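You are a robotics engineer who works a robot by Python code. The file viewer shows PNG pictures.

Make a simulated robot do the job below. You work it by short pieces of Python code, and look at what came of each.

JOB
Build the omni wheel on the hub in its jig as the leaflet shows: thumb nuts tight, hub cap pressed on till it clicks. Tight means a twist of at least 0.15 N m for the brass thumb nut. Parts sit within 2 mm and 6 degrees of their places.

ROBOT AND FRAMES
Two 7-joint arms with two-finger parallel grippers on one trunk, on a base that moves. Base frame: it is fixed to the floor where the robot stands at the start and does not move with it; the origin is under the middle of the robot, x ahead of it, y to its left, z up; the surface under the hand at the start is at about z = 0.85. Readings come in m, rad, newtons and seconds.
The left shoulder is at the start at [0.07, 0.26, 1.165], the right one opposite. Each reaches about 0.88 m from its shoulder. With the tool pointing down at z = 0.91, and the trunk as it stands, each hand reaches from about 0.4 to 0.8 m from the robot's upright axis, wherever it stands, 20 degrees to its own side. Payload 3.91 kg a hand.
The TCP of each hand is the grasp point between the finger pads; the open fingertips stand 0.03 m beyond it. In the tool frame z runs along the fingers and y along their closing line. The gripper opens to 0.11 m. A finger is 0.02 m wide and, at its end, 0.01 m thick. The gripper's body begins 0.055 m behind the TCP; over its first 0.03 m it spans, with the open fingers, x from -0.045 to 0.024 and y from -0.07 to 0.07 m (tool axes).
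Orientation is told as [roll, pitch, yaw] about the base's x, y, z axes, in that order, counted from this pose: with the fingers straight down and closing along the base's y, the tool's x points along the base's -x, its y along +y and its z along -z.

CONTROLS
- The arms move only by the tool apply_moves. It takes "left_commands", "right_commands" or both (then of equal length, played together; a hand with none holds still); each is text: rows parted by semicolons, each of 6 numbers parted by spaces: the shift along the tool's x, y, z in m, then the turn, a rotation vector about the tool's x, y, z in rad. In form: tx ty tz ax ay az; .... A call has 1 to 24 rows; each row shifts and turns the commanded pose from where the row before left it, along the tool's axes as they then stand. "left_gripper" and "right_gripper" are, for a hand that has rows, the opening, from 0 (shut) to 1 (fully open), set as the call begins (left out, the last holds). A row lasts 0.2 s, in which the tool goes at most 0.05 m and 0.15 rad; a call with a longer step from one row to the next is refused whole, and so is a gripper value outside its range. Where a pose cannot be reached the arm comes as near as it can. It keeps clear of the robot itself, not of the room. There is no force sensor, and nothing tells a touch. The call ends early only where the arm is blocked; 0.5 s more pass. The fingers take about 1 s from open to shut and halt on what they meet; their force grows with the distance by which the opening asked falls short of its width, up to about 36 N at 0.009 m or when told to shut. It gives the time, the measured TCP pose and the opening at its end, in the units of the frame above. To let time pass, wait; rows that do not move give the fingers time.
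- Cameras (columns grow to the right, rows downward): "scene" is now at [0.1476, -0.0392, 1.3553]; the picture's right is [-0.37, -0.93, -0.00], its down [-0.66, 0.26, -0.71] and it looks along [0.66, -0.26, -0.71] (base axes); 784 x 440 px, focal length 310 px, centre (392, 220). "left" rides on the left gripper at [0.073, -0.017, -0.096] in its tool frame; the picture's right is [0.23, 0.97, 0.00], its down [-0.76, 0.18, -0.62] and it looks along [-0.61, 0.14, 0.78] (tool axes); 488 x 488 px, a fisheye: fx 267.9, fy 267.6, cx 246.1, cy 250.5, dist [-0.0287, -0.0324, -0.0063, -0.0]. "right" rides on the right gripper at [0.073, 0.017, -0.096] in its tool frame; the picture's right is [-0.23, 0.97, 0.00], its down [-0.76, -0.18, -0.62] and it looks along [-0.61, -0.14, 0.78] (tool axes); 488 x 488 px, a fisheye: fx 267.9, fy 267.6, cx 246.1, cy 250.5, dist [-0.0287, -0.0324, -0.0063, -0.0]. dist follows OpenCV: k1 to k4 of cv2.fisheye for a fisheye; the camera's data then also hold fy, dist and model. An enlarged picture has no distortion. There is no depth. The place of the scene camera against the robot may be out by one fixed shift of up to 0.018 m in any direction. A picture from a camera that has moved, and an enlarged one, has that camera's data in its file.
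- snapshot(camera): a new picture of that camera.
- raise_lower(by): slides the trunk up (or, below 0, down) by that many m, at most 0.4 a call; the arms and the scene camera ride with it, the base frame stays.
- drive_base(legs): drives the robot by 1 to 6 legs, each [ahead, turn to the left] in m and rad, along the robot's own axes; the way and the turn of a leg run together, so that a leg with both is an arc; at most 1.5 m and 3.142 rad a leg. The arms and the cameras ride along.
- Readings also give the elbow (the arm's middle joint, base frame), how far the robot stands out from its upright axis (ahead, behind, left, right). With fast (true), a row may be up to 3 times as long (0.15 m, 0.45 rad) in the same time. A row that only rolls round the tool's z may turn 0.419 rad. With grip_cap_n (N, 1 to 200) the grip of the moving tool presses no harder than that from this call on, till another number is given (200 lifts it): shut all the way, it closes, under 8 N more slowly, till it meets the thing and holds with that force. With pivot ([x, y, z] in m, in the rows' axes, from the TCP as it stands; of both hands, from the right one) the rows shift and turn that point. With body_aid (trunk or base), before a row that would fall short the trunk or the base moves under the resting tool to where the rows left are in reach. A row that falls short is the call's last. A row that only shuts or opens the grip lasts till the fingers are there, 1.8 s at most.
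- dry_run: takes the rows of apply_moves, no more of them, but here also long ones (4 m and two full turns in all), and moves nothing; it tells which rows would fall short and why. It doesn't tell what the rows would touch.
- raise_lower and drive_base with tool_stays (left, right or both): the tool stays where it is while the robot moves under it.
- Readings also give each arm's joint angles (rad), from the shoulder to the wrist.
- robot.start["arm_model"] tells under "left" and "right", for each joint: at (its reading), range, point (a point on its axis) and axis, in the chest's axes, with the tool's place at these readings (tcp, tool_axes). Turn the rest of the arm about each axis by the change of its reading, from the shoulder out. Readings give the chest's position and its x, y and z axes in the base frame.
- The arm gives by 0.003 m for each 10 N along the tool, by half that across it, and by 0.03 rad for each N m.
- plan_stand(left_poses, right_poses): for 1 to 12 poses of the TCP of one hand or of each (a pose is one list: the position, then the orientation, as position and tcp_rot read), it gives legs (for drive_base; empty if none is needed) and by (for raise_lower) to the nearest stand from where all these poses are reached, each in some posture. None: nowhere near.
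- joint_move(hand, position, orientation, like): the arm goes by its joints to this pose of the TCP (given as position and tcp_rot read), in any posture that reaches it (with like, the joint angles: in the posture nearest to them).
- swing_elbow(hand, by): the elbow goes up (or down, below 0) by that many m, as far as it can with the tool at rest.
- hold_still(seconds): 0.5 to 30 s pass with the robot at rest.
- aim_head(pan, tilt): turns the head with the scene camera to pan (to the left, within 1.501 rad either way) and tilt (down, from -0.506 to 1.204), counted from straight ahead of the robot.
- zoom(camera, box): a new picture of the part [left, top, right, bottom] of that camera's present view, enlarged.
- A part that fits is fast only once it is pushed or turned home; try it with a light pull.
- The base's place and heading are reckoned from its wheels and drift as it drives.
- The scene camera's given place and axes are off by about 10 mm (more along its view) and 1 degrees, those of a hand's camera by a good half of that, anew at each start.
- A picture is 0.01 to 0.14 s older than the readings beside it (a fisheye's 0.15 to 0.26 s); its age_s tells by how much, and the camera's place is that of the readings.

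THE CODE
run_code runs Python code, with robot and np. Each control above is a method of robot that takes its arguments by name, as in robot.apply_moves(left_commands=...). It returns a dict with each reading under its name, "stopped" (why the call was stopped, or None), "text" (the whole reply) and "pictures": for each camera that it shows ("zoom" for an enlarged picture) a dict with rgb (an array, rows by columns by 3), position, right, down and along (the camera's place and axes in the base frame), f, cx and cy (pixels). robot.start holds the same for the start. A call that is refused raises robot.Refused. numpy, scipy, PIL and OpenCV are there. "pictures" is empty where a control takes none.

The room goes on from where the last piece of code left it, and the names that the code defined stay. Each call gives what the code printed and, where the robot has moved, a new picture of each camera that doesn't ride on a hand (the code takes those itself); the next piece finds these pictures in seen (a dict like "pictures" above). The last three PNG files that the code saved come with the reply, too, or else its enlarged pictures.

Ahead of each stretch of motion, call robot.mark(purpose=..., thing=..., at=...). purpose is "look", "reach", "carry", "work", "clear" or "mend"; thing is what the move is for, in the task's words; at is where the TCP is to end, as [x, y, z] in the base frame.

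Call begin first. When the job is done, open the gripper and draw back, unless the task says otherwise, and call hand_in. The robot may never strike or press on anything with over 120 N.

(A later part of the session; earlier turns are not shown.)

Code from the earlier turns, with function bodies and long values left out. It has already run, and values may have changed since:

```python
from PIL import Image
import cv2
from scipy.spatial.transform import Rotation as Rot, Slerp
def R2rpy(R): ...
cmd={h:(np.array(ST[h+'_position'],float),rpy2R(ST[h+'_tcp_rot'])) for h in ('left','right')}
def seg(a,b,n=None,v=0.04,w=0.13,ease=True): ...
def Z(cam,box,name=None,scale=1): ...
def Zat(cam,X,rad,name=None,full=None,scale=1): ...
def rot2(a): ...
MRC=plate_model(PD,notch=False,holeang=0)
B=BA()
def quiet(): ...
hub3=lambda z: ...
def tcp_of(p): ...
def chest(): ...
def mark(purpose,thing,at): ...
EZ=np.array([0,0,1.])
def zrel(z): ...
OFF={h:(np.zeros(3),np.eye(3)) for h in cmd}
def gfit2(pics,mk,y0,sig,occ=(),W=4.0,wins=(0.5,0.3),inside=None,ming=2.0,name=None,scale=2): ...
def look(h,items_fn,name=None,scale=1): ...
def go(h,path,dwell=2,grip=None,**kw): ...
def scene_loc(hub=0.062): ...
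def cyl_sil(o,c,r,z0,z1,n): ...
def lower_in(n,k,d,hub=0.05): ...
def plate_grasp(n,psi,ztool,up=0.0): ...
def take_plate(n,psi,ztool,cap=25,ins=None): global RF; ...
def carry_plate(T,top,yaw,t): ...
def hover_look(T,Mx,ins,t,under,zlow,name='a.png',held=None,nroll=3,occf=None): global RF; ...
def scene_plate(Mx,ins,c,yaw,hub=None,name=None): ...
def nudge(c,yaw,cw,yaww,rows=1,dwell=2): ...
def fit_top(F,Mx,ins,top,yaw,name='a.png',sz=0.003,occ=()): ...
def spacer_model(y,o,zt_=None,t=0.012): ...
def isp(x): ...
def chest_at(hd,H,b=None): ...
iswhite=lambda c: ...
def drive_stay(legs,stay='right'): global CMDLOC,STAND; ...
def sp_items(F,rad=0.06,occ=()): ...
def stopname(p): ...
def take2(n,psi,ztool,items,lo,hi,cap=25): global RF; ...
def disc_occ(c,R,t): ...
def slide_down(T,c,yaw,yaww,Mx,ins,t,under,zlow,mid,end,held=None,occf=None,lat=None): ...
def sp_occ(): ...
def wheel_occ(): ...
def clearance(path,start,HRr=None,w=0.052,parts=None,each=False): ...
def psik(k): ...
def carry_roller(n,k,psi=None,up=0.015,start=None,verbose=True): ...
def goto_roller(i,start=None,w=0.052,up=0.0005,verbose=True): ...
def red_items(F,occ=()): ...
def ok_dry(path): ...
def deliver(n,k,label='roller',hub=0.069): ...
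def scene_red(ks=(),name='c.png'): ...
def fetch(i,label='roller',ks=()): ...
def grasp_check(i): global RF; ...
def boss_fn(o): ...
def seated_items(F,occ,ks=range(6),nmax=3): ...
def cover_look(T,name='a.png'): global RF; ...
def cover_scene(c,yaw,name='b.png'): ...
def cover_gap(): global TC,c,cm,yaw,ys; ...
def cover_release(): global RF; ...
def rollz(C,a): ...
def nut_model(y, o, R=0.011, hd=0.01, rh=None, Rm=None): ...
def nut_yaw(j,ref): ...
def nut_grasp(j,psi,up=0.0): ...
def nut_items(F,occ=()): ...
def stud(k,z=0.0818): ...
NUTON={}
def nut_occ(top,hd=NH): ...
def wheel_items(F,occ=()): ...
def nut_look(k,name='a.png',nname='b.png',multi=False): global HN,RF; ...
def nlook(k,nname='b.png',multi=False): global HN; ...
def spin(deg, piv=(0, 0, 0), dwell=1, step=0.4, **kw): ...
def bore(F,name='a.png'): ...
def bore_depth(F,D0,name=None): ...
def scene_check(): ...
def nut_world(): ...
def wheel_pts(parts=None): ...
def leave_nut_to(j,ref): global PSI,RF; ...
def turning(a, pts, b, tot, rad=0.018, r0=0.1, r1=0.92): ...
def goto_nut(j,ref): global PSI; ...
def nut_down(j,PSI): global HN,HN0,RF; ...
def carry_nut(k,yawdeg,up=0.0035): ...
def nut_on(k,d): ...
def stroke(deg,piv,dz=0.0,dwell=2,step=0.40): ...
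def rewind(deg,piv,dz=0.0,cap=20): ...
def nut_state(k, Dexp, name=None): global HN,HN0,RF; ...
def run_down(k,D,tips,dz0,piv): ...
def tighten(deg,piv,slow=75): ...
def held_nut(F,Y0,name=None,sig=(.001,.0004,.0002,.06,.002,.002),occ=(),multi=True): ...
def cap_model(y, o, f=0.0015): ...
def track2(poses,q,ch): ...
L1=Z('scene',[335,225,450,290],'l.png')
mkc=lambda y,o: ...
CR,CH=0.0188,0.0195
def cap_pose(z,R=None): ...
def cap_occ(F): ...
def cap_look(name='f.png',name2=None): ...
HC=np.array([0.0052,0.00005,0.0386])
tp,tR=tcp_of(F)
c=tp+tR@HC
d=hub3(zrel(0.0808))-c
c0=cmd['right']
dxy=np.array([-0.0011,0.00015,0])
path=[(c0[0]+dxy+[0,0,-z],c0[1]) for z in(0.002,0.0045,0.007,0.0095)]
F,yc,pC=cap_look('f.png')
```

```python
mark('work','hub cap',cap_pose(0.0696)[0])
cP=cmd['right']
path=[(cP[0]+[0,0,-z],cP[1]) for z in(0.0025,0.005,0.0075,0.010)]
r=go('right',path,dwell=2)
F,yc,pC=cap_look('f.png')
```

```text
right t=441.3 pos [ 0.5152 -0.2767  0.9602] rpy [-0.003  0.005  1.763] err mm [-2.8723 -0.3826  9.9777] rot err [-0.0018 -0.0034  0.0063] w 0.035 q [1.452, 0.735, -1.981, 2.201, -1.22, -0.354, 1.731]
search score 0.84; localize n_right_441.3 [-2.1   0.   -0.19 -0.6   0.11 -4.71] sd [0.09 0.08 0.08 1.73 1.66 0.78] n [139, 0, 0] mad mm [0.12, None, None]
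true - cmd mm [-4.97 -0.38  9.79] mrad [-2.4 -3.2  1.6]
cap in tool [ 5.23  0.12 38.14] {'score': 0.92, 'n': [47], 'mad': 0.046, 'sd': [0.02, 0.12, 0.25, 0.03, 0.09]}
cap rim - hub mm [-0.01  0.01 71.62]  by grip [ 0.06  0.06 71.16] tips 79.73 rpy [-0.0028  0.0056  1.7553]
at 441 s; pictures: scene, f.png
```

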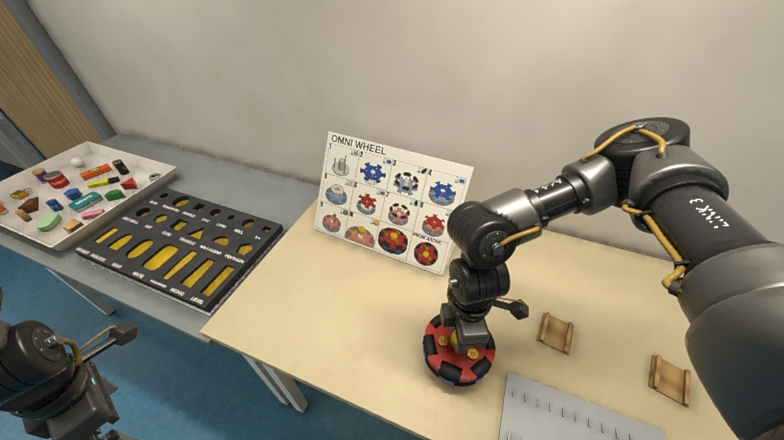

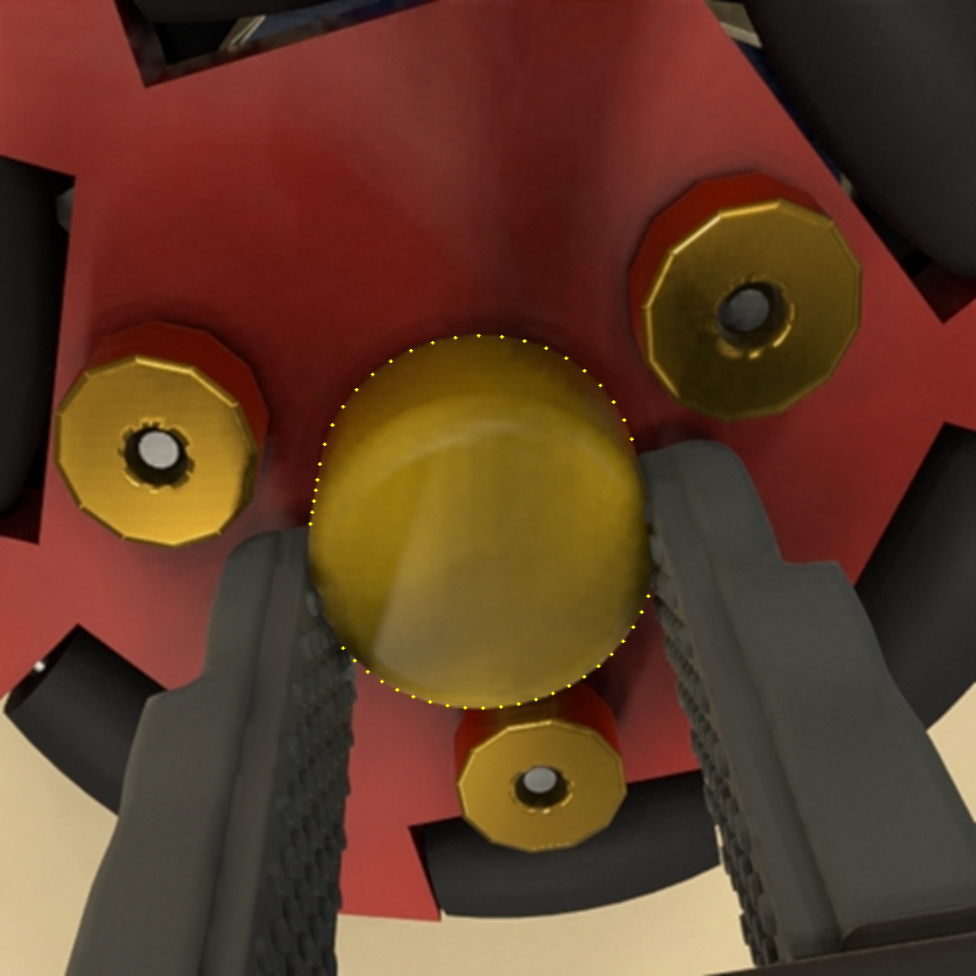

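```python
path=[(cP[0]+[0,0,-z],cP[1]) for z in(0.012,0.014,0.016)]
r=go('right',path,dwell=2)
F,yc,pC=cap_look('f.png')
```

```text
right t=442.4 pos [ 0.5157 -0.276   0.9592] rpy [-0.012  0.012  1.762] err mm [-2.3702  0.3159 14.9777] rot err [-0.007  -0.0135  0.0054] w 0.0354 q [1.449, 0.728, -1.983, 2.201, -1.227, -0.367, 1.742]
search score 0.94; localize n_right_442.4 [-2.94 -0.47  0.22 -0.14  0.08 -3.57] sd [0.09 0.08 0.08 1.71 1.66 0.77] n [139, 0, 0] mad mm [0.1, None, None]
true - cmd mm [-5.31 -0.15 15.2 ] mrad [ -7.2 -13.4   1.8]
cap in tool [ 5.23  0.16 37.62] {'score': 0.92, 'n': [46], 'mad': 0.036, 'sd': [0.02, 0.12, 0.25, 0.03, 0.09]}
cap rim - hub mm [-0.    0.06 71.59]  by grip [ 0.11  0.1  70.61] tips 79.14 rpy [-0.0119  0.0121  1.7555]
at 442 s; pictures: scene, f.png
```

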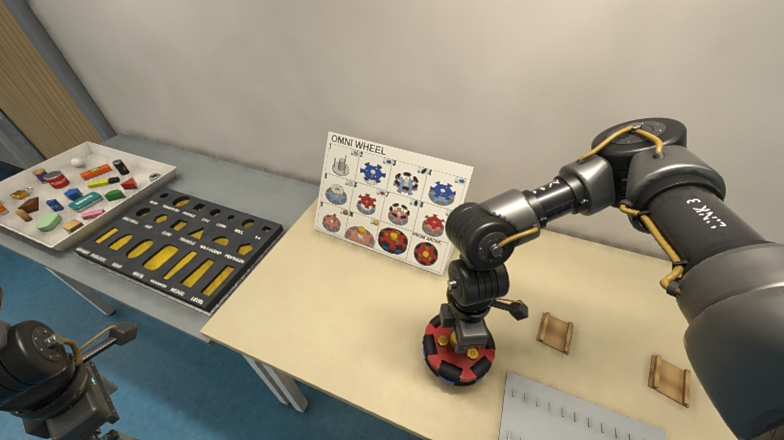

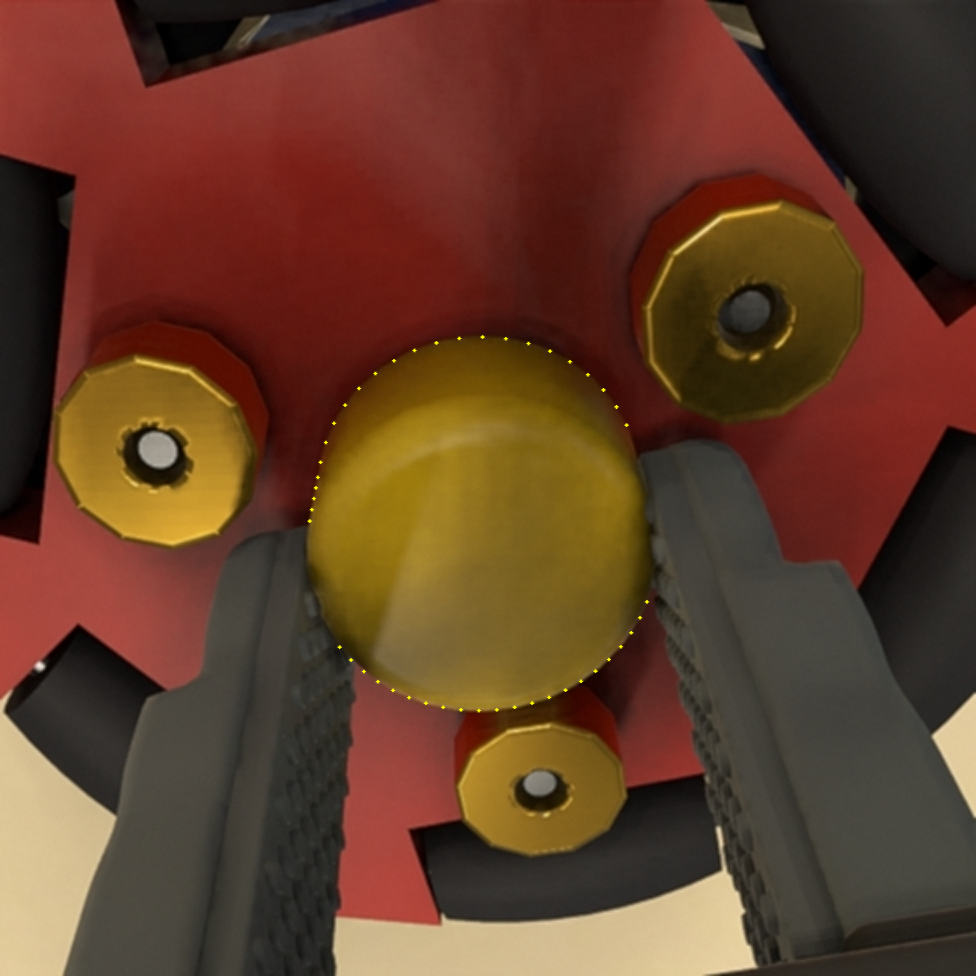

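```python
Fpress,pPress=F,pC
mark('work','hub cap',tcp_of(F)[0])
path=[(cP[0]+[0,0,z],cP[1]) for z in(-0.011,-0.006,-0.002,0.0005,0.0022)]
r=go('right',path,dwell=3)
F,yc,pC=cap_look('f.png')
Fpull=F
```

```text
right t=444.1 pos [ 0.5161 -0.2764  0.9594] rpy [-0.006  0.002  1.762] err mm [-1.9714 -0.0853 -3.0223] rot err [ 0.0017 -0.0058  0.0053] w 0.0354 q [1.48, 0.733, -2.005, 2.227, -1.208, -0.358, 1.754]
search score 0.29; localize n_right_444.1 [-3.14 -0.37 -0.06 -0.04 -1.85 -2.79] sd [0.09 0.07 0.07 1.64 1.52 0.7 ] n [132, 0, 0] mad mm [0.09, None, None]
true - cmd mm [-5.12 -0.45 -3.08] mrad [ 1.7 -7.6  2.5]
cap in tool [ 5.36  0.14 37.4 ] {'score': 0.93, 'n': [47], 'mad': 0.049, 'sd': [0.02, 0.12, 0.25, 0.03, 0.09]}
cap rim - hub mm [ 0.02 -0.02 71.67]  by grip [ 0.09  0.14 70.47] tips 79.05 rpy [-0.0078  0.0024  1.7562]
at 444 s; pictures: scene, f.png
```

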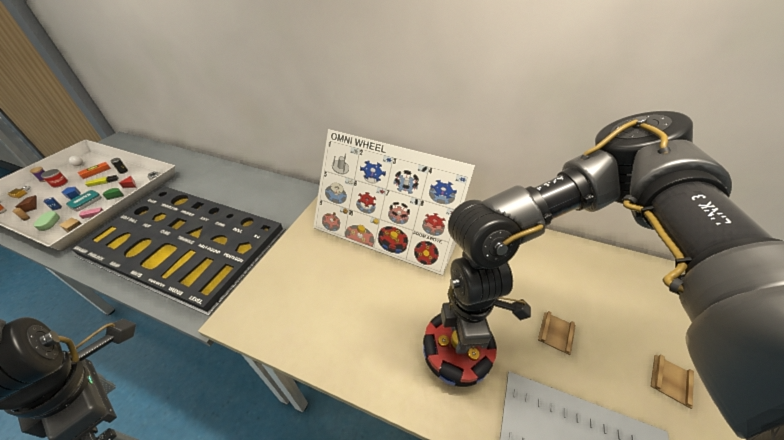

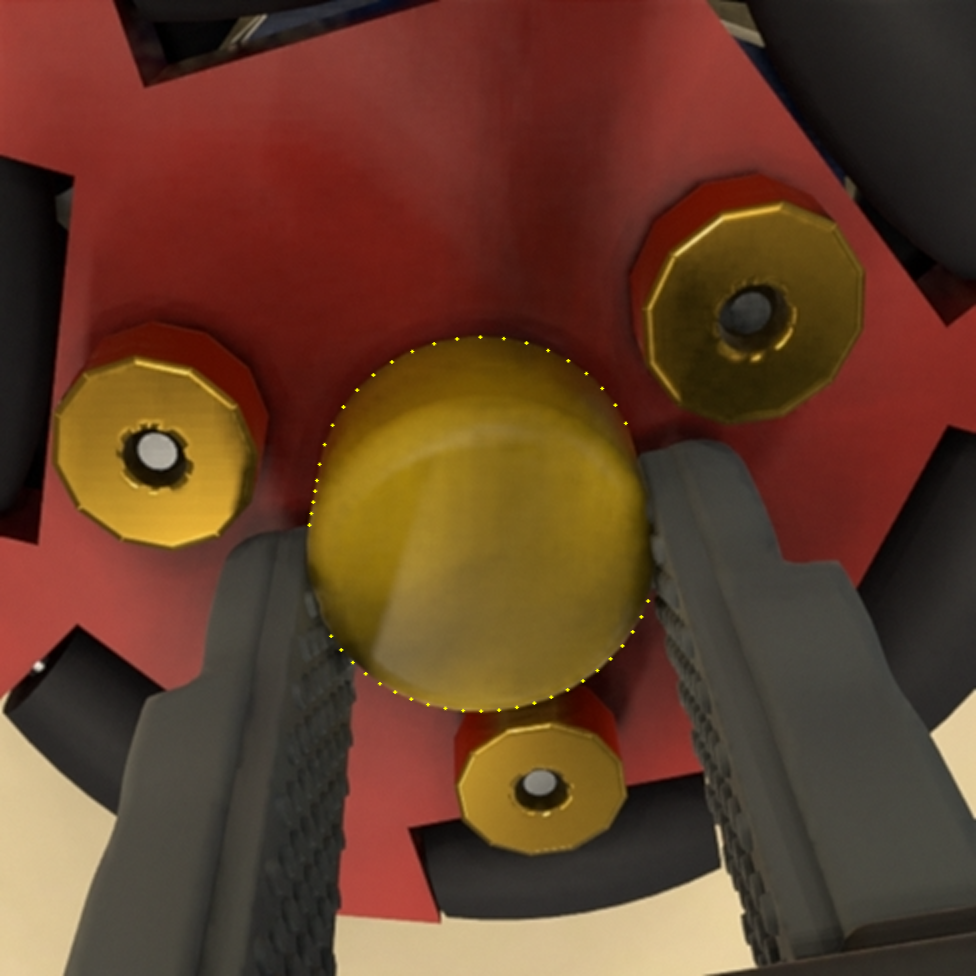

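```python
print(chest()[0])
path=[(cP[0]+[0,0,z],cP[1]) for z in(0.0038,)]
r=go('right',path,dwell=3)
F,yc,pC=cap_look('f.png'); print(chest()[0])
```

```text
[ 0.0594 -0.2135  1.3506]
right t=445.0 pos [ 0.5164 -0.2761  0.9619] rpy [0.003 0.003 1.761] err mm [-1.6705  0.2138 -2.1223] rot err [-0.0009  0.0029  0.0043] w 0.0354 q [1.487, 0.733, -2.002, 2.227, -1.213, -0.34, 1.756]
search score 0.97; localize n_right_445.0 [-3.4  -0.98  0.89  0.09 -2.07 -4.55] sd [0.1  0.08 0.08 1.74 1.62 0.73] n [141, 0, 0] mad mm [0.12, None, None]
true - cmd mm [-5.07 -0.75 -1.23] mrad [-0.8  0.8 -0.3]
cap in tool [ 5.42  0.11 37.33] {'score': 0.95, 'n': [48], 'mad': 0.055, 'sd': [0.02, 0.12, 0.25, 0.03, 0.09]}
cap rim - hub mm [-0.23 -0.48 75.2 ]  by grip [-0.21 -0.26 73.93] tips 82.51 rpy [0.001  0.0033 1.7535]
[ 0.059  -0.2138  1.3507]
at 445 s; pictures: scene, f.png
```

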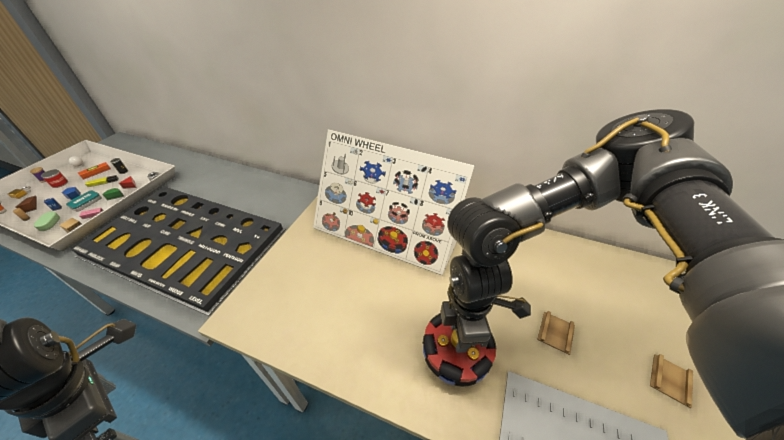

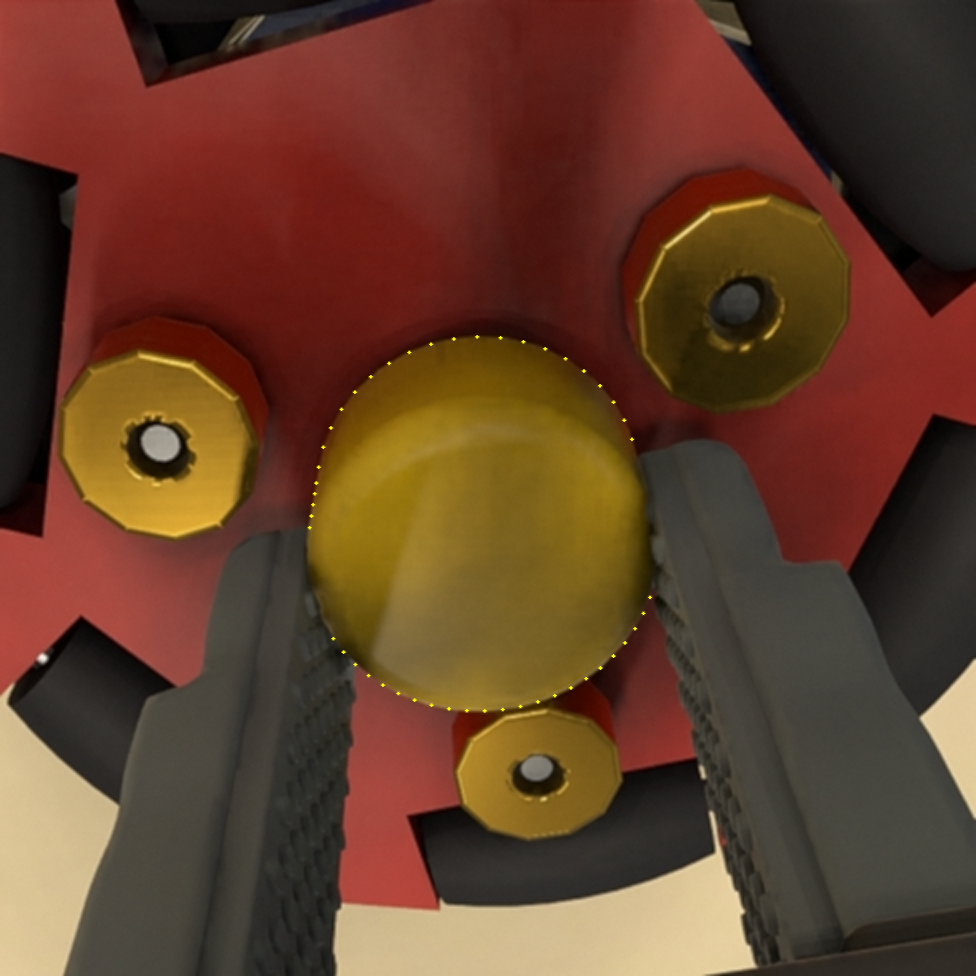

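```python
L2=Z('scene',[330,205,460,278])
im=L2['rgb']; print(im.shape)
Image.fromarray(im).save('l.png')
L3=Z('scene',[365,220,421,260]); Image.fromarray(L3['rgb']).resize((1568,880),Image.BICUBIC).save('l3.png')
a=L1['rgb'][100:320,280:510]; Image.fromarray(a).resize((a.shape[1]*5,a.shape[0]*5),Image.BICUBIC).save('l1.png')
```

```text
(440, 784, 3)
at 445 s; pictures: l.png, l3.png, l1.png
```

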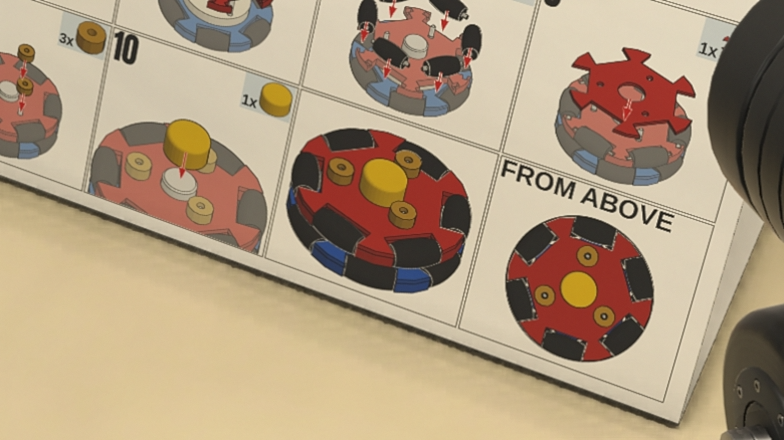

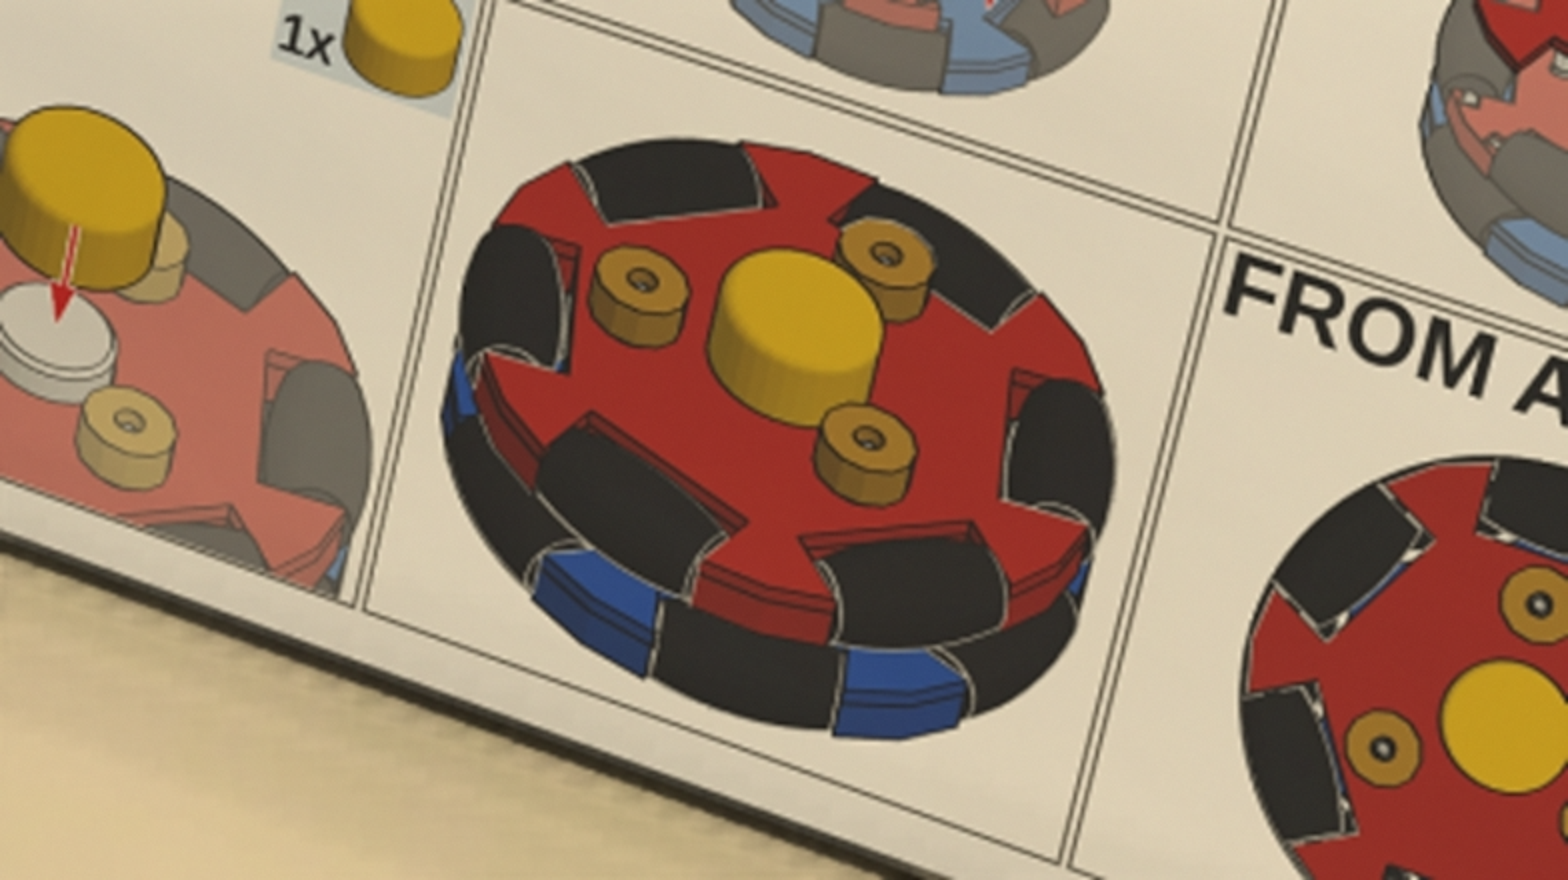

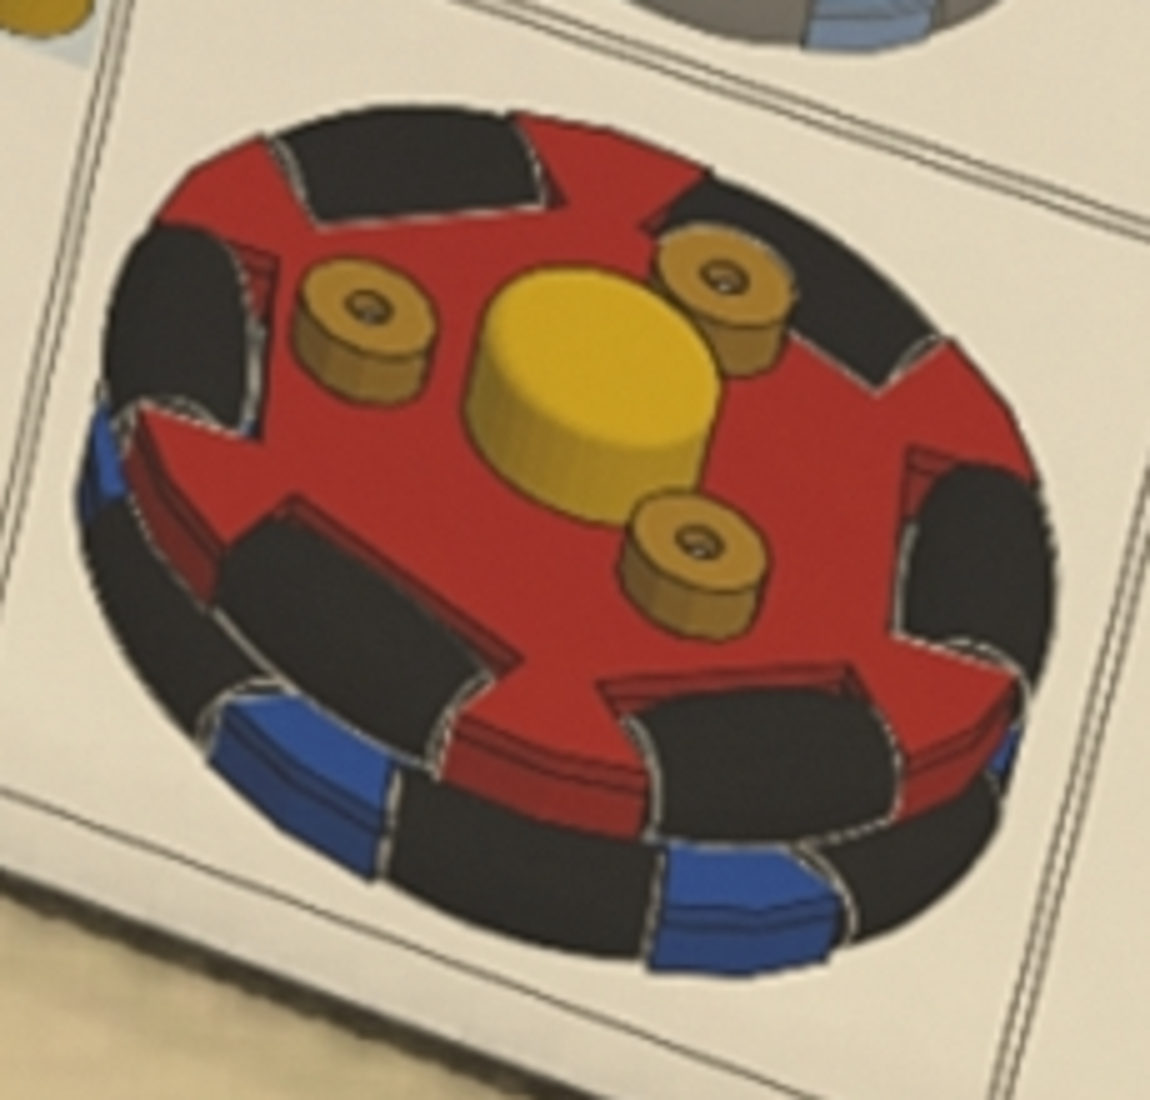

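```python
P_=MRC[0][:-62]; rr=np.hypot(P_[:,0],P_[:,1]); ang=np.degrees(np.arctan2(P_[:,1],P_[:,0]))
print(len(P_), np.round(P_[:len(P_)//6+2]*1000,1).tolist())
print(B.v['wrc'],B.v['hub'])
big=np.array(Image.open('l3.png'))[...,:3]
a=big[200:560,540:1060]; Image.fromarray(a).resize((a.shape[1]*3,a.shape[0]*3),Image.BICUBIC).save('l4.png')
```

```text
240 [[49.5, -19.3, 0.0], [49.5, -16.4, 0.0], [49.5, -13.4, 0.0], [49.5, -10.4, 0.0], [49.5, -7.4, 0.0], [49.5, -4.5, 0.0], [49.5, -1.5, 0.0], [49.5, 1.5, 0.0], [49.5, 4.5, 0.0], [49.5, 7.4, 0.0], [49.5, 10.4, 0.0], [49.5, 13.4, 0.0], [49.5, 16.4, 0.0], [49.5, 19.3, 0.0], [52.0, 22.0, 0.0], [54.2, 22.0, 0.0], [56.4, 22.0, 0.0], [58.6, 22.0, 0.0], [60.8, 22.0, 0.0], [63.0, 22.0, 0.0], [65.2, 22.0, 0.0], [67.4, 22.0, 0.0], [67.4, -22.0, 0.0], [65.2, -22.0, 0.0], [63.0, -22.0, 0.0], [60.8, -22.0, 0.0], [58.6, -22.0, 0.0], [56.4, -22.0, 0.0], [54.2, -22.0, 0.0], [52.0, -22.0, 0.0], [68.9, 24.2, 0.0], [67.9, 26.9, 0.0], [66.9, 29.5, 0.0], [65.9, 32.1, 0.0], [64.9, 34.7, 0.0], [64.9, -34.7, 0.0], [65.9, -32.1, 0.0], [66.9, -29.5, 0.0], [67.9, -26.9, 0.0], [68.9, -24.2, 0.0], [41.5, 33.2, 0.0], [38.9, 34.7, 0.0]]
[ 0.5141 -0.2822  1.7792] [ 0.5141 -0.282  -0.3308]
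at 445 s; pictures: l4.png
```

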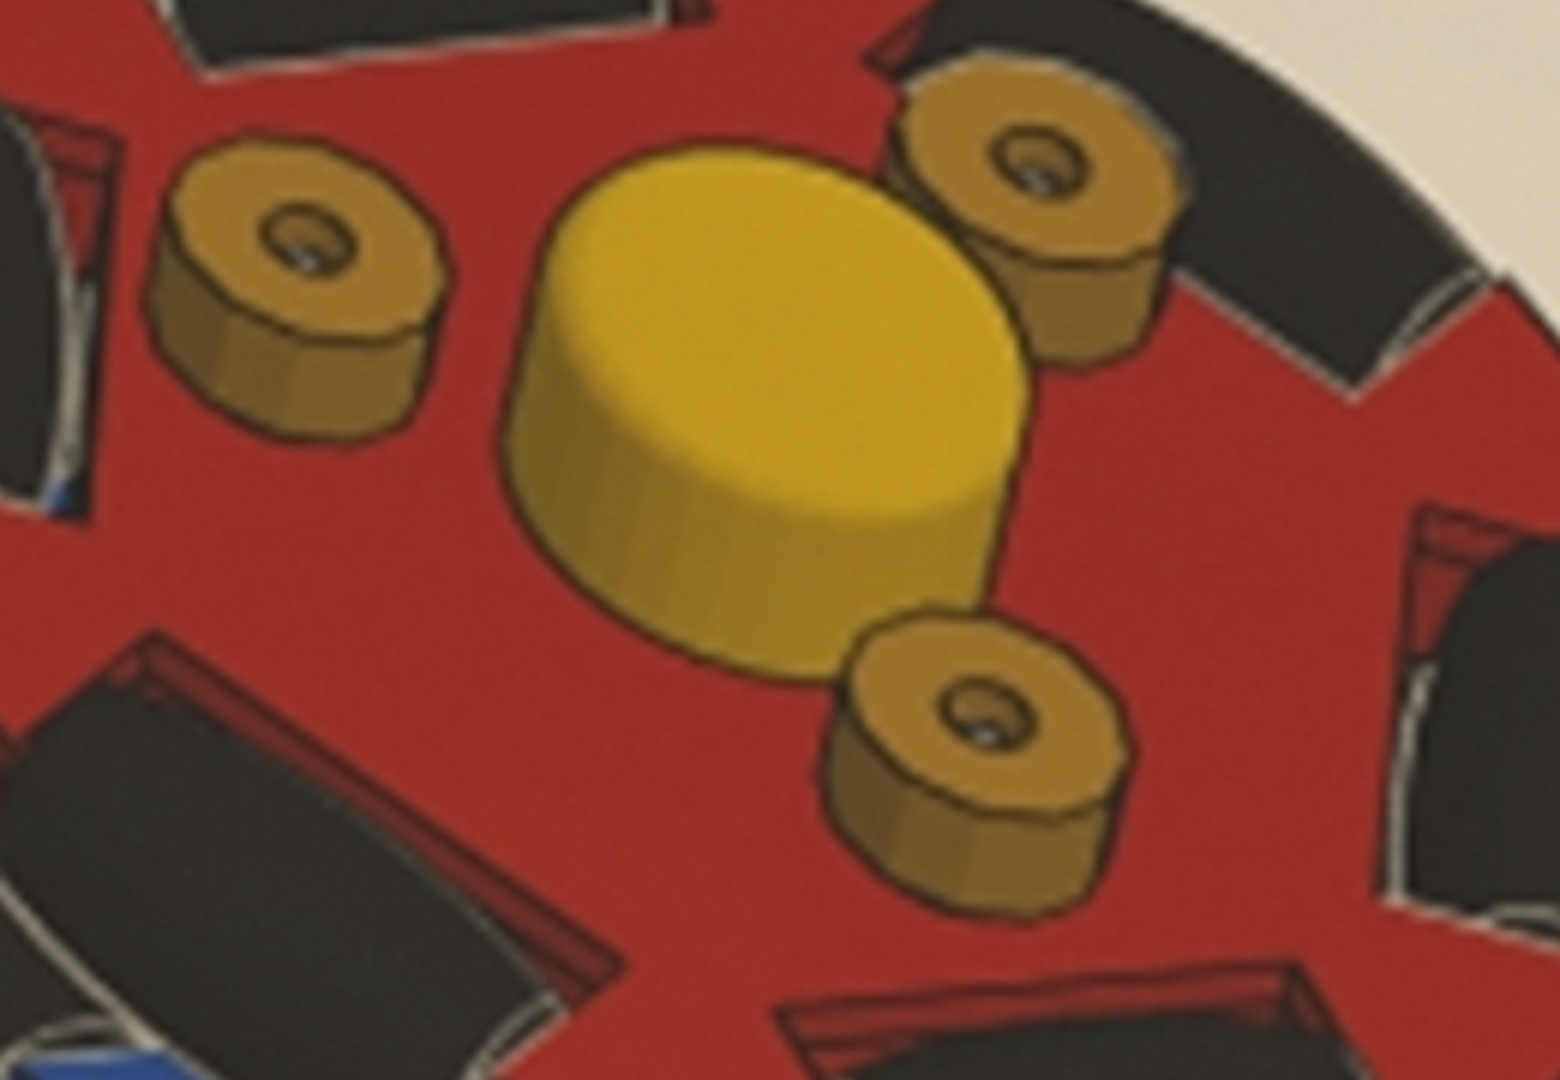

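```python
from scipy.optimize import least_squares
from scipy.ndimage import map_coordinates, gaussian_filter
im4=np.array(Image.open('l4.png'))[...,:3].astype(float); g4=gaussian_filter(im4[...,0],2.0)
uvc=np.array([(155,632),(625,966),(777,1012),(1296,962),(1388,897),(1421,505),(1355,397),(866,60),(712,17),(205,75),(120,138),(88,520)],float)
Xc=np.array([rot2(np.radians(60*j))@[49.5,s*22,0] for j in range(6) for s in(-1,1)])
uvn=np.array([(987,714),(1040,162),(307,240)],float); Xn=np.array([rot2(np.radians(60*j))@[36,0,14.2] for j in(1,3,5)])
def PP(p,X):
    M=np.r_[p,1].reshape(3,4); h=np.c_[X,np.ones(len(X))]@M.T; return h[:,:2]/h[:,2:]
A_=np.linalg.lstsq(np.c_[np.vstack([Xc,Xn]),np.ones(15)],np.vstack([uvc,uvn]),rcond=None)[0].T
s=least_squares(lambda p:np.r_[(PP(p,Xc)-uvc).ravel(),(PP(p,Xn)-uvn).ravel(),p[10]/3e-4],np.r_[A_.ravel(),0,0,0],x_scale='jac'); pL=s.x
print('rms px',np.sqrt(np.mean(s.fun**2)),np.round(pL,5),'px per mm up',np.linalg.norm(PP(pL,np.array([[0,0,1.]]))-PP(pL,np.zeros((1,3)))))
cen=PP(pL,np.array([[0,0,11.]]))[0]
pts=[]
for t in np.radians(np.arange(0,360,4)):
    dv=np.array([np.cos(t),np.sin(t)]); rs=np.arange(200,330,0.5); pr=map_coordinates(g4,[cen[1]+rs*dv[1]-0.5,cen[0]+rs*dv[0]-0.5],order=1); i=np.argmin(pr); pts.append(cen+rs[i]*dv)
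pts=np.array(pts)
rim=pts[(pts[:,1]>470)&(pts[:,0]<800)]; top=pts[(pts[:,1]<230)&(pts[:,0]<870)]
def dist(P,C): return np.linalg.norm(P[:,None]-C[None],axis=2).min(1)
th=np.linspace(0,2*np.pi,3000)
circ=lambda r,z: PP(pL,np.c_[r*np.cos(th),r*np.sin(th),np.full_like(th,z)])
s1=least_squares(lambda y:dist(rim,circ(*y)),[18.8,1.],diff_step=1e-2); print('rim r, z above the cover',s1.x,np.sqrt(np.mean(s1.fun**2)),len(rim))
for r_ in(18.5,18.8,19.1):
    zs=np.arange(-2,5,0.05); e=[np.sqrt(np.mean(dist(rim,circ(r_,z))**2)) for z in zs]; print(r_,zs[np.argmin(e)].round(2),min(e).round(2))
v=im4.astype(np.uint8).copy()
for q_ in np.vstack([rim,top]): cv2.circle(v,tuple(int(x) for x in q_),3,(0,255,255),-1)
for q_ in circ(*s1.x)[::40]: cv2.circle(v,tuple(int(x) for x in q_),2,(0,255,0),-1)
for q_ in np.vstack([PP(pL,Xc),PP(pL,Xn)]): cv2.circle(v,tuple(int(x) for x in q_),4,(255,255,255),-1)
Image.fromarray(v).save('l5.png')
```

```text
rms px 1.6750162085930238 [ -7.1357  10.7913   2.0833 745.4954   5.8506   7.5394 -10.0635 514.2205   0.0002  -0.0002  -0.0001] px per mm up 10.25692857826344
rim r, z above the cover [18.6892  0.9784] 0.5977906964240226 21
18.5 0.75 0.78
18.8 1.05 0.7
19.1 1.4 1.24
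at 445 s; pictures: l5.png
```

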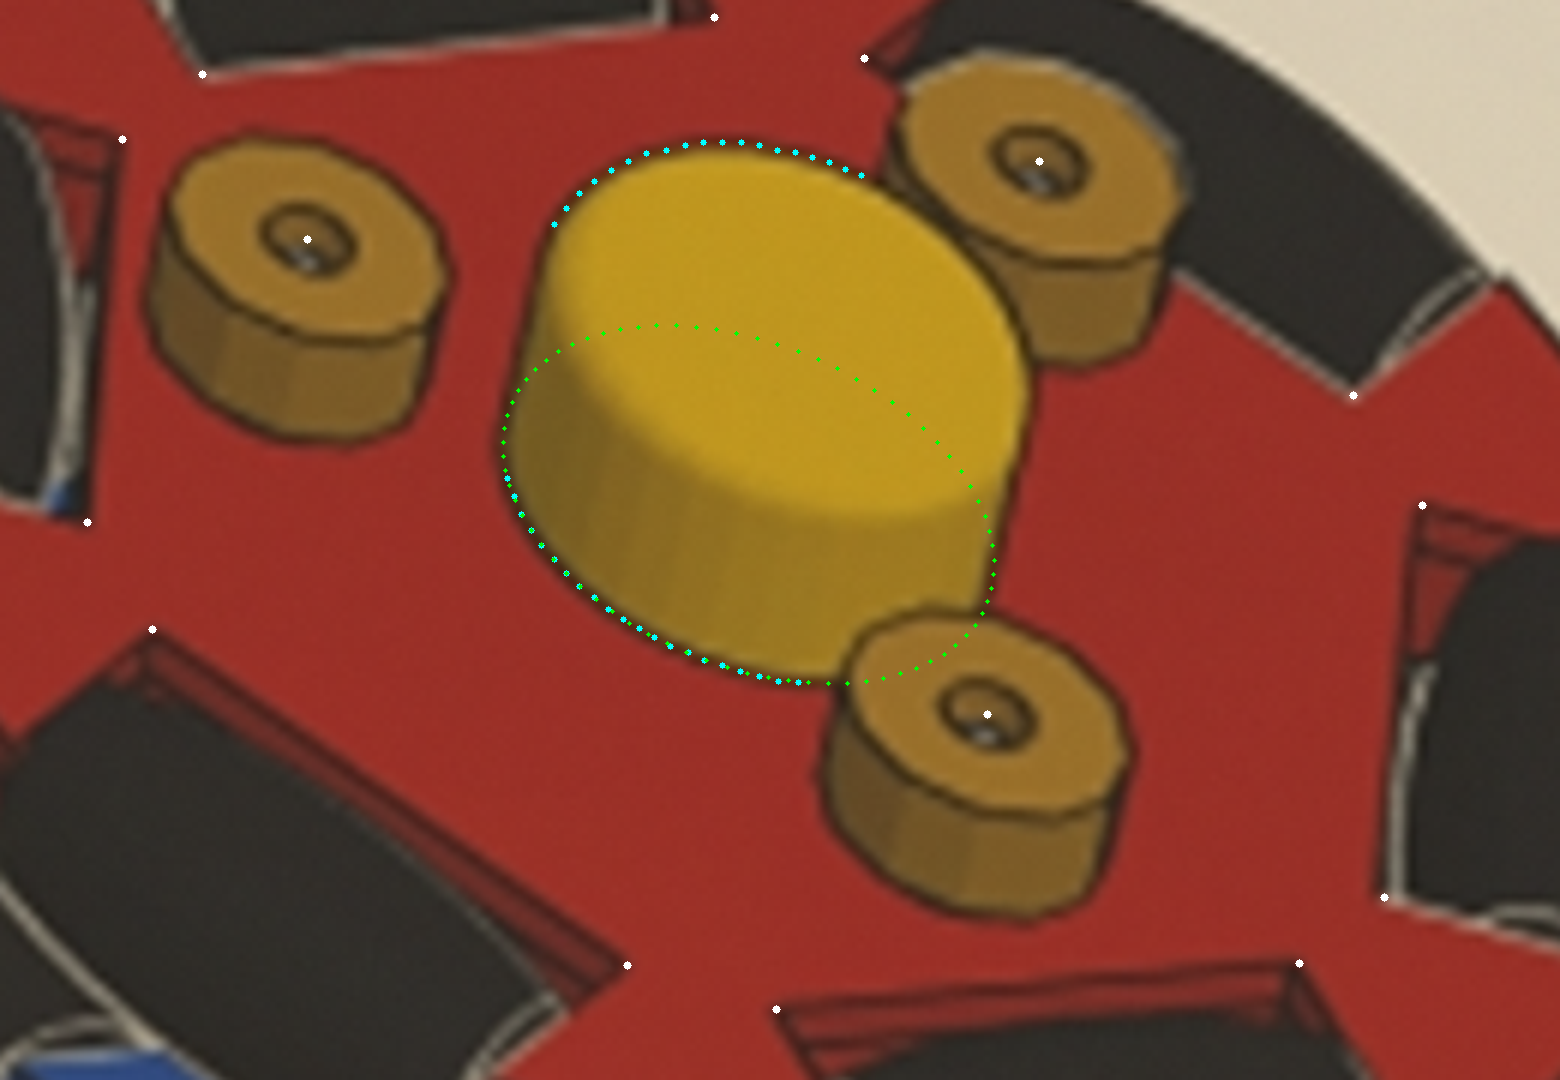

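```python
L4=Z('scene',[338,218,380,252]); a=L4['rgb']; Image.fromarray(a).resize((1568,880),Image.BICUBIC).save('l6.png')
```

```text
at 445 s; pictures: l6.png
```

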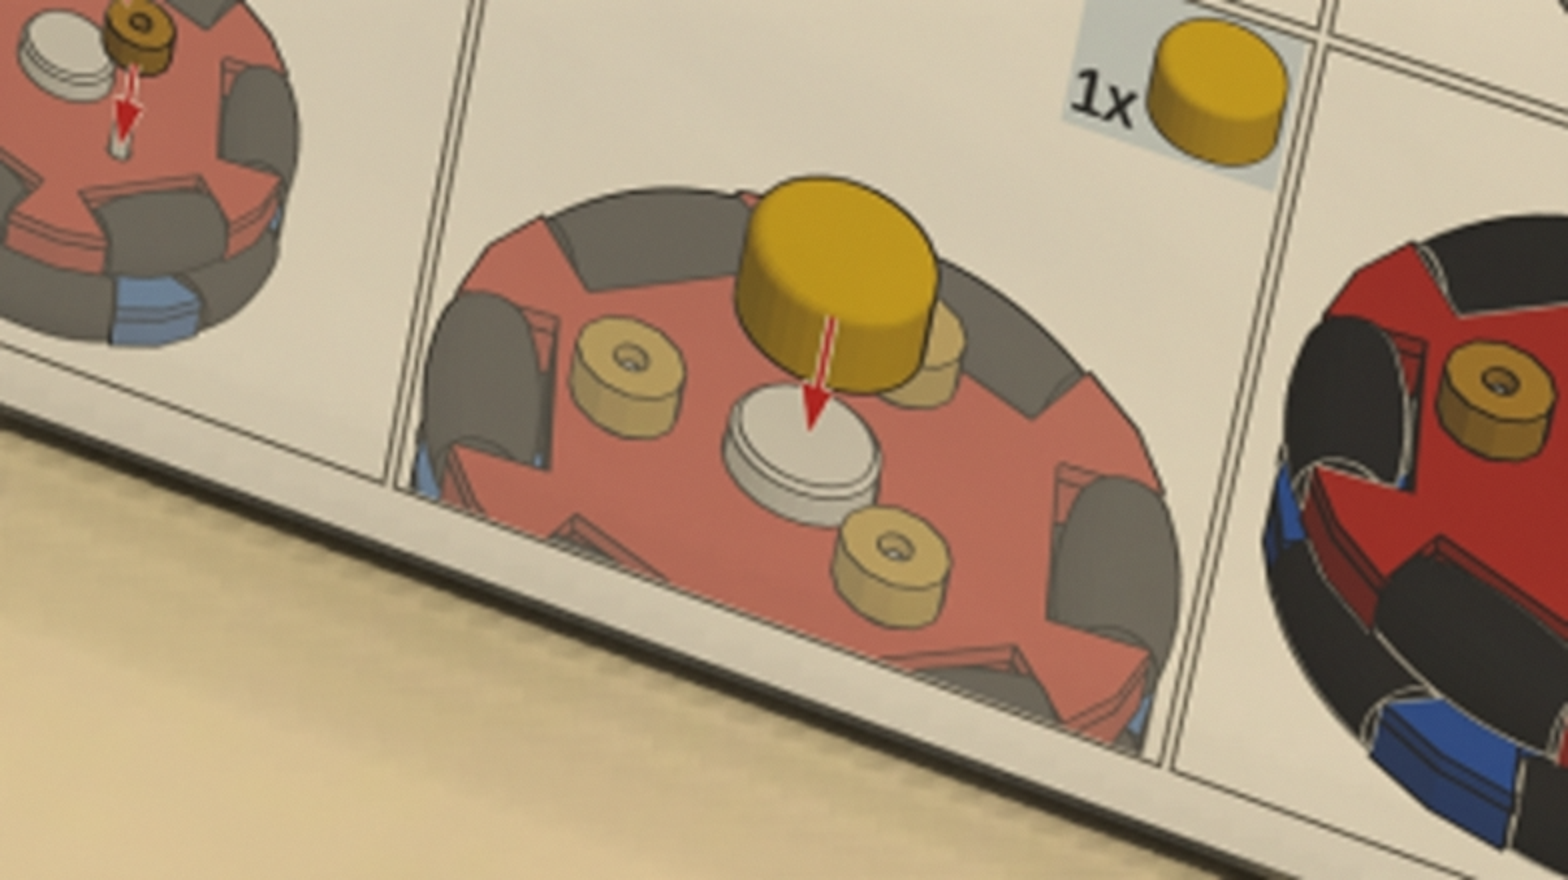

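```python
im6=np.array(Image.open('l6.png'))[...,:3].astype(float); g6=gaussian_filter(im6[...,0],0.8)
idx=[0,3,4,5,6,9,10,11]; uv6=np.array([(576,514),(1017,646),(1047,617),(1060,463),(1033,418),(589,292),(559,316),(549,468)],float)
un6=np.array([(896,547),(631,356)],float); Xn6=Xn[[0,2]]
A_=np.linalg.lstsq(np.c_[np.vstack([Xc[idx],Xn6]),np.ones(10)],np.vstack([uv6,un6]),rcond=None)[0].T
s=least_squares(lambda p:np.r_[(PP(p,Xc[idx])-uv6).ravel(),(PP(p,Xn6)-un6).ravel(),p[10]/2e-4],np.r_[A_.ravel(),0,0,0],x_scale='jac'); p6=s.x
print('rms',np.sqrt(np.mean(s.fun**2)),np.round(p6,5))
t_=np.linspace(0,2*np.pi,180,endpoint=False)
def arcpts(p,r,z): return PP(p,np.c_[r*np.cos(t_),r*np.sin(t_),np.full_like(t_,z)])
c_=arcpts(p6,15,0); front=(c_[:,1]>c_[:,1].mean()-5)&(c_[:,0]<835)
def dark(r,z,m): q=arcpts(p6,r,z)[m]; return map_coordinates(g6,[q[:,1]-0.5,q[:,0]-0.5],order=1).mean()
R_=np.arange(12,17,0.05); Z_=np.arange(-3,11,0.05)
for nm,m in(('front',front),('all',(c_[:,0]<790)|((c_[:,0]>835)&(c_[:,1]<c_[:,1].mean()+10))|front)):
    D=np.array([[dark(r,z,m) for z in Z_] for r in R_])
    from scipy.ndimage import minimum_filter
    mn=(D==minimum_filter(D,15)); 
    for i,j in sorted(zip(*np.where(mn)),key=lambda ij:D[ij])[:5]: print(nm,round(R_[i],2),round(Z_[j],2),round(D[i,j],1))
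```

```text
rms 0.9358502241038674 [ -2.5954   4.132    0.6525 801.3699   2.3797   2.9757  -4.0421 466.2332   0.0002  -0.0001  -0.0001]
front 15.65 6.8 121.9
front 15.3 -0.55 127.4
front 13.8 8.15 130.7
front 16.95 -3.0 178.7
front 12.0 10.95 193.2
all 14.95 6.05 124.3
all 13.55 7.85 127.3
all 15.45 -0.4 147.3
all 16.85 8.0 151.0
all 15.0 9.35 151.7
at 445 s; pictures: none, as the robot has not moved
```

```python
HC=np.array([0.0054,0.0001,0.03735])
mark('mend','hub cap',cap_pose(0.071)[0])
path=[(cP[0]+[0,0,z],cP[1]) for z in(0.007,0.0105,0.012,0.0105,0.0075,0.0045,0.0018)]
r=go('right',path,dwell=2)
F,yc,pC=cap_look('f.png')
LOG=[]
def logit(F,yc):
    tp,tR=tcp_of(F); LOG.append((round((cmd['right'][0][2]-cP[0][2])*1000,1),round((tp[2]-cmd['right'][0][2])*1000,2),round((tp[2]-0.03-zrel(0))*1000,2),round((yc[2]-zrel(0))*1000,2),np.round((yc[:2]-hub3(0)[:2])*1000,2).tolist())); print(LOG[-1])
logit(F,yc)
```

```text
right t=446.9 pos [ 0.516  -0.2771  0.9607] rpy [0.001 0.003 1.762] err mm [-2.0735 -0.785  -1.3223] rot err [-0.0005  0.0009  0.0053] w 0.0354 q [1.48, 0.731, -1.998, 2.222, -1.213, -0.346, 1.752]
search score 0.99; localize n_right_446.9 [-2.72  0.59 -0.28  0.05 -1.07 -4.53] sd [0.09 0.08 0.07 1.7  1.57 0.72] n [138, 0, 0] mad mm [0.11, None, None]
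true - cmd mm [-4.79 -0.18 -1.6 ] mrad [-0.5 -0.1  0.8]
cap in tool [ 5.41  0.1  37.38] {'score': 0.93, 'n': [48], 'mad': 0.056, 'sd': [0.02, 0.12, 0.25, 0.03, 0.09]}
cap rim - hub mm [ 0.11  0.11 72.77]  by grip [ 0.1   0.12 72.8 ] tips 80.14 rpy [-0.0001  0.0031  1.7545]
(np.float64(1.8), np.float64(-1.6), np.float64(80.14), np.float64(72.77), [0.11, 0.11])
at 447 s; pictures: scene, f.png
```

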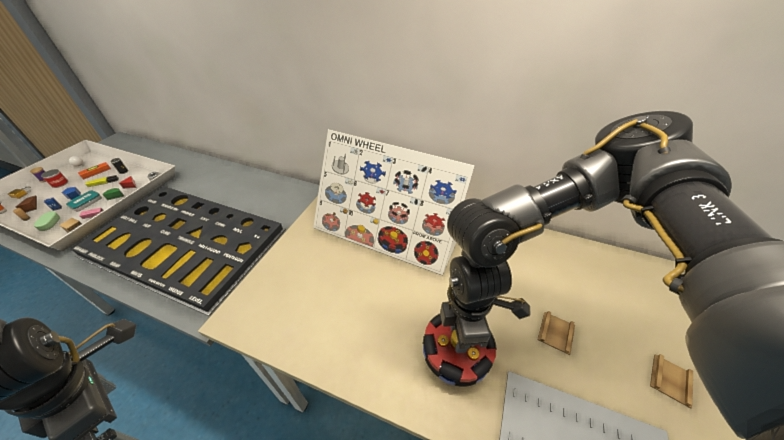

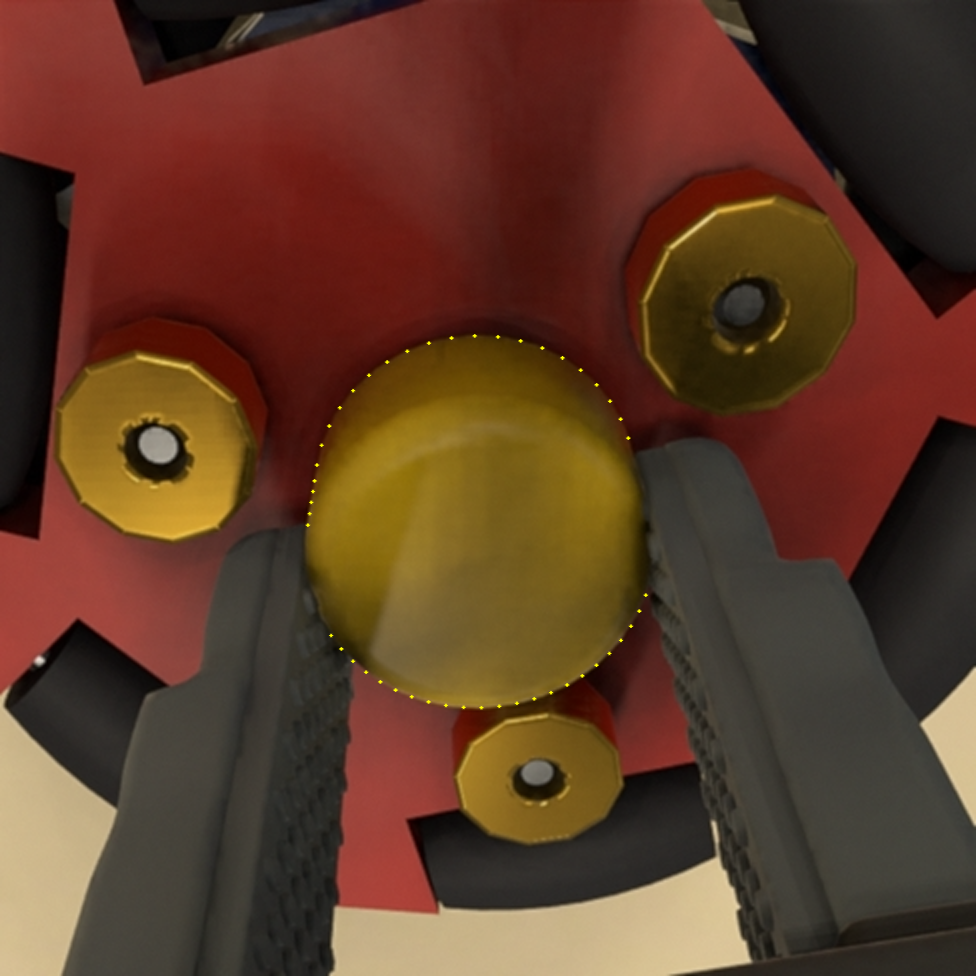

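```python
mark('work','hub cap',cap_pose(0.071)[0])
PIC=[(F,pC)]
for z in(0.0,-0.002,-0.004,-0.0065):
    with quiet():
        r=go('right',[(cP[0]+[0,0,z],cP[1])],dwell=1)
        F,yc,pC=cap_look('f.png')
    logit(F,yc); PIC.append((F,pC))
    if r['stopped']: print(r['text']); break
```

```text
Traceback (most recent call last):
  File "code200", line 4, in <module>
    with quiet():
         ~~~~~^^
TypeError: 'NoneType' object does not support the context manager protocol
at 447 s; pictures: q.png
```

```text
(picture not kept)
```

```python
import contextlib, io
for z in(0.0,-0.002,-0.004,-0.0065):
    with contextlib.redirect_stdout(io.StringIO()):
        r=go('right',[(cP[0]+[0,0,z],cP[1])],dwell=1)
        F,yc,pC=cap_look('f.png')
    logit(F,yc); PIC.append((F,pC)); print('   rot',np.round(Rot.from_matrix(OFF['right'][1]).as_rotvec()*1000,1),np.round(OFF['right'][0]*1000,2),np.round(chest()[0],4))
    if r['stopped']: print(r['text']); break
```

```text
(np.float64(0.0), np.float64(0.31), np.float64(80.25), np.float64(72.9), [0.14, 0.15])
   rot [-0.1 -2.6  0.3] [-4.82 -0.17  0.31] [ 0.0579 -0.2128  1.3524]
(np.float64(-2.0), np.float64(2.17), np.float64(80.1), np.float64(72.78), [-0.04, -0.17])
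   rot [ 0.5 -4.2  0.4] [-5.05 -0.5   2.17] [ 0.0577 -0.2122  1.3508]
(np.float64(-4.0), np.float64(3.12), np.float64(79.05), np.float64(71.64), [-0.01, 0.01])
   rot [ 0.  -7.7  0.6] [-5.13 -0.36  3.12] [ 0.0578 -0.2123  1.3508]
(np.float64(-6.5), np.float64(5.63), np.float64(79.07), np.float64(71.65), [0.0, 0.0])
   rot [ 0.9 -8.2  0.9] [-5.15 -0.4   5.63] [ 0.0571 -0.2125  1.3524]
at 449 s; pictures: scene, f.png
```

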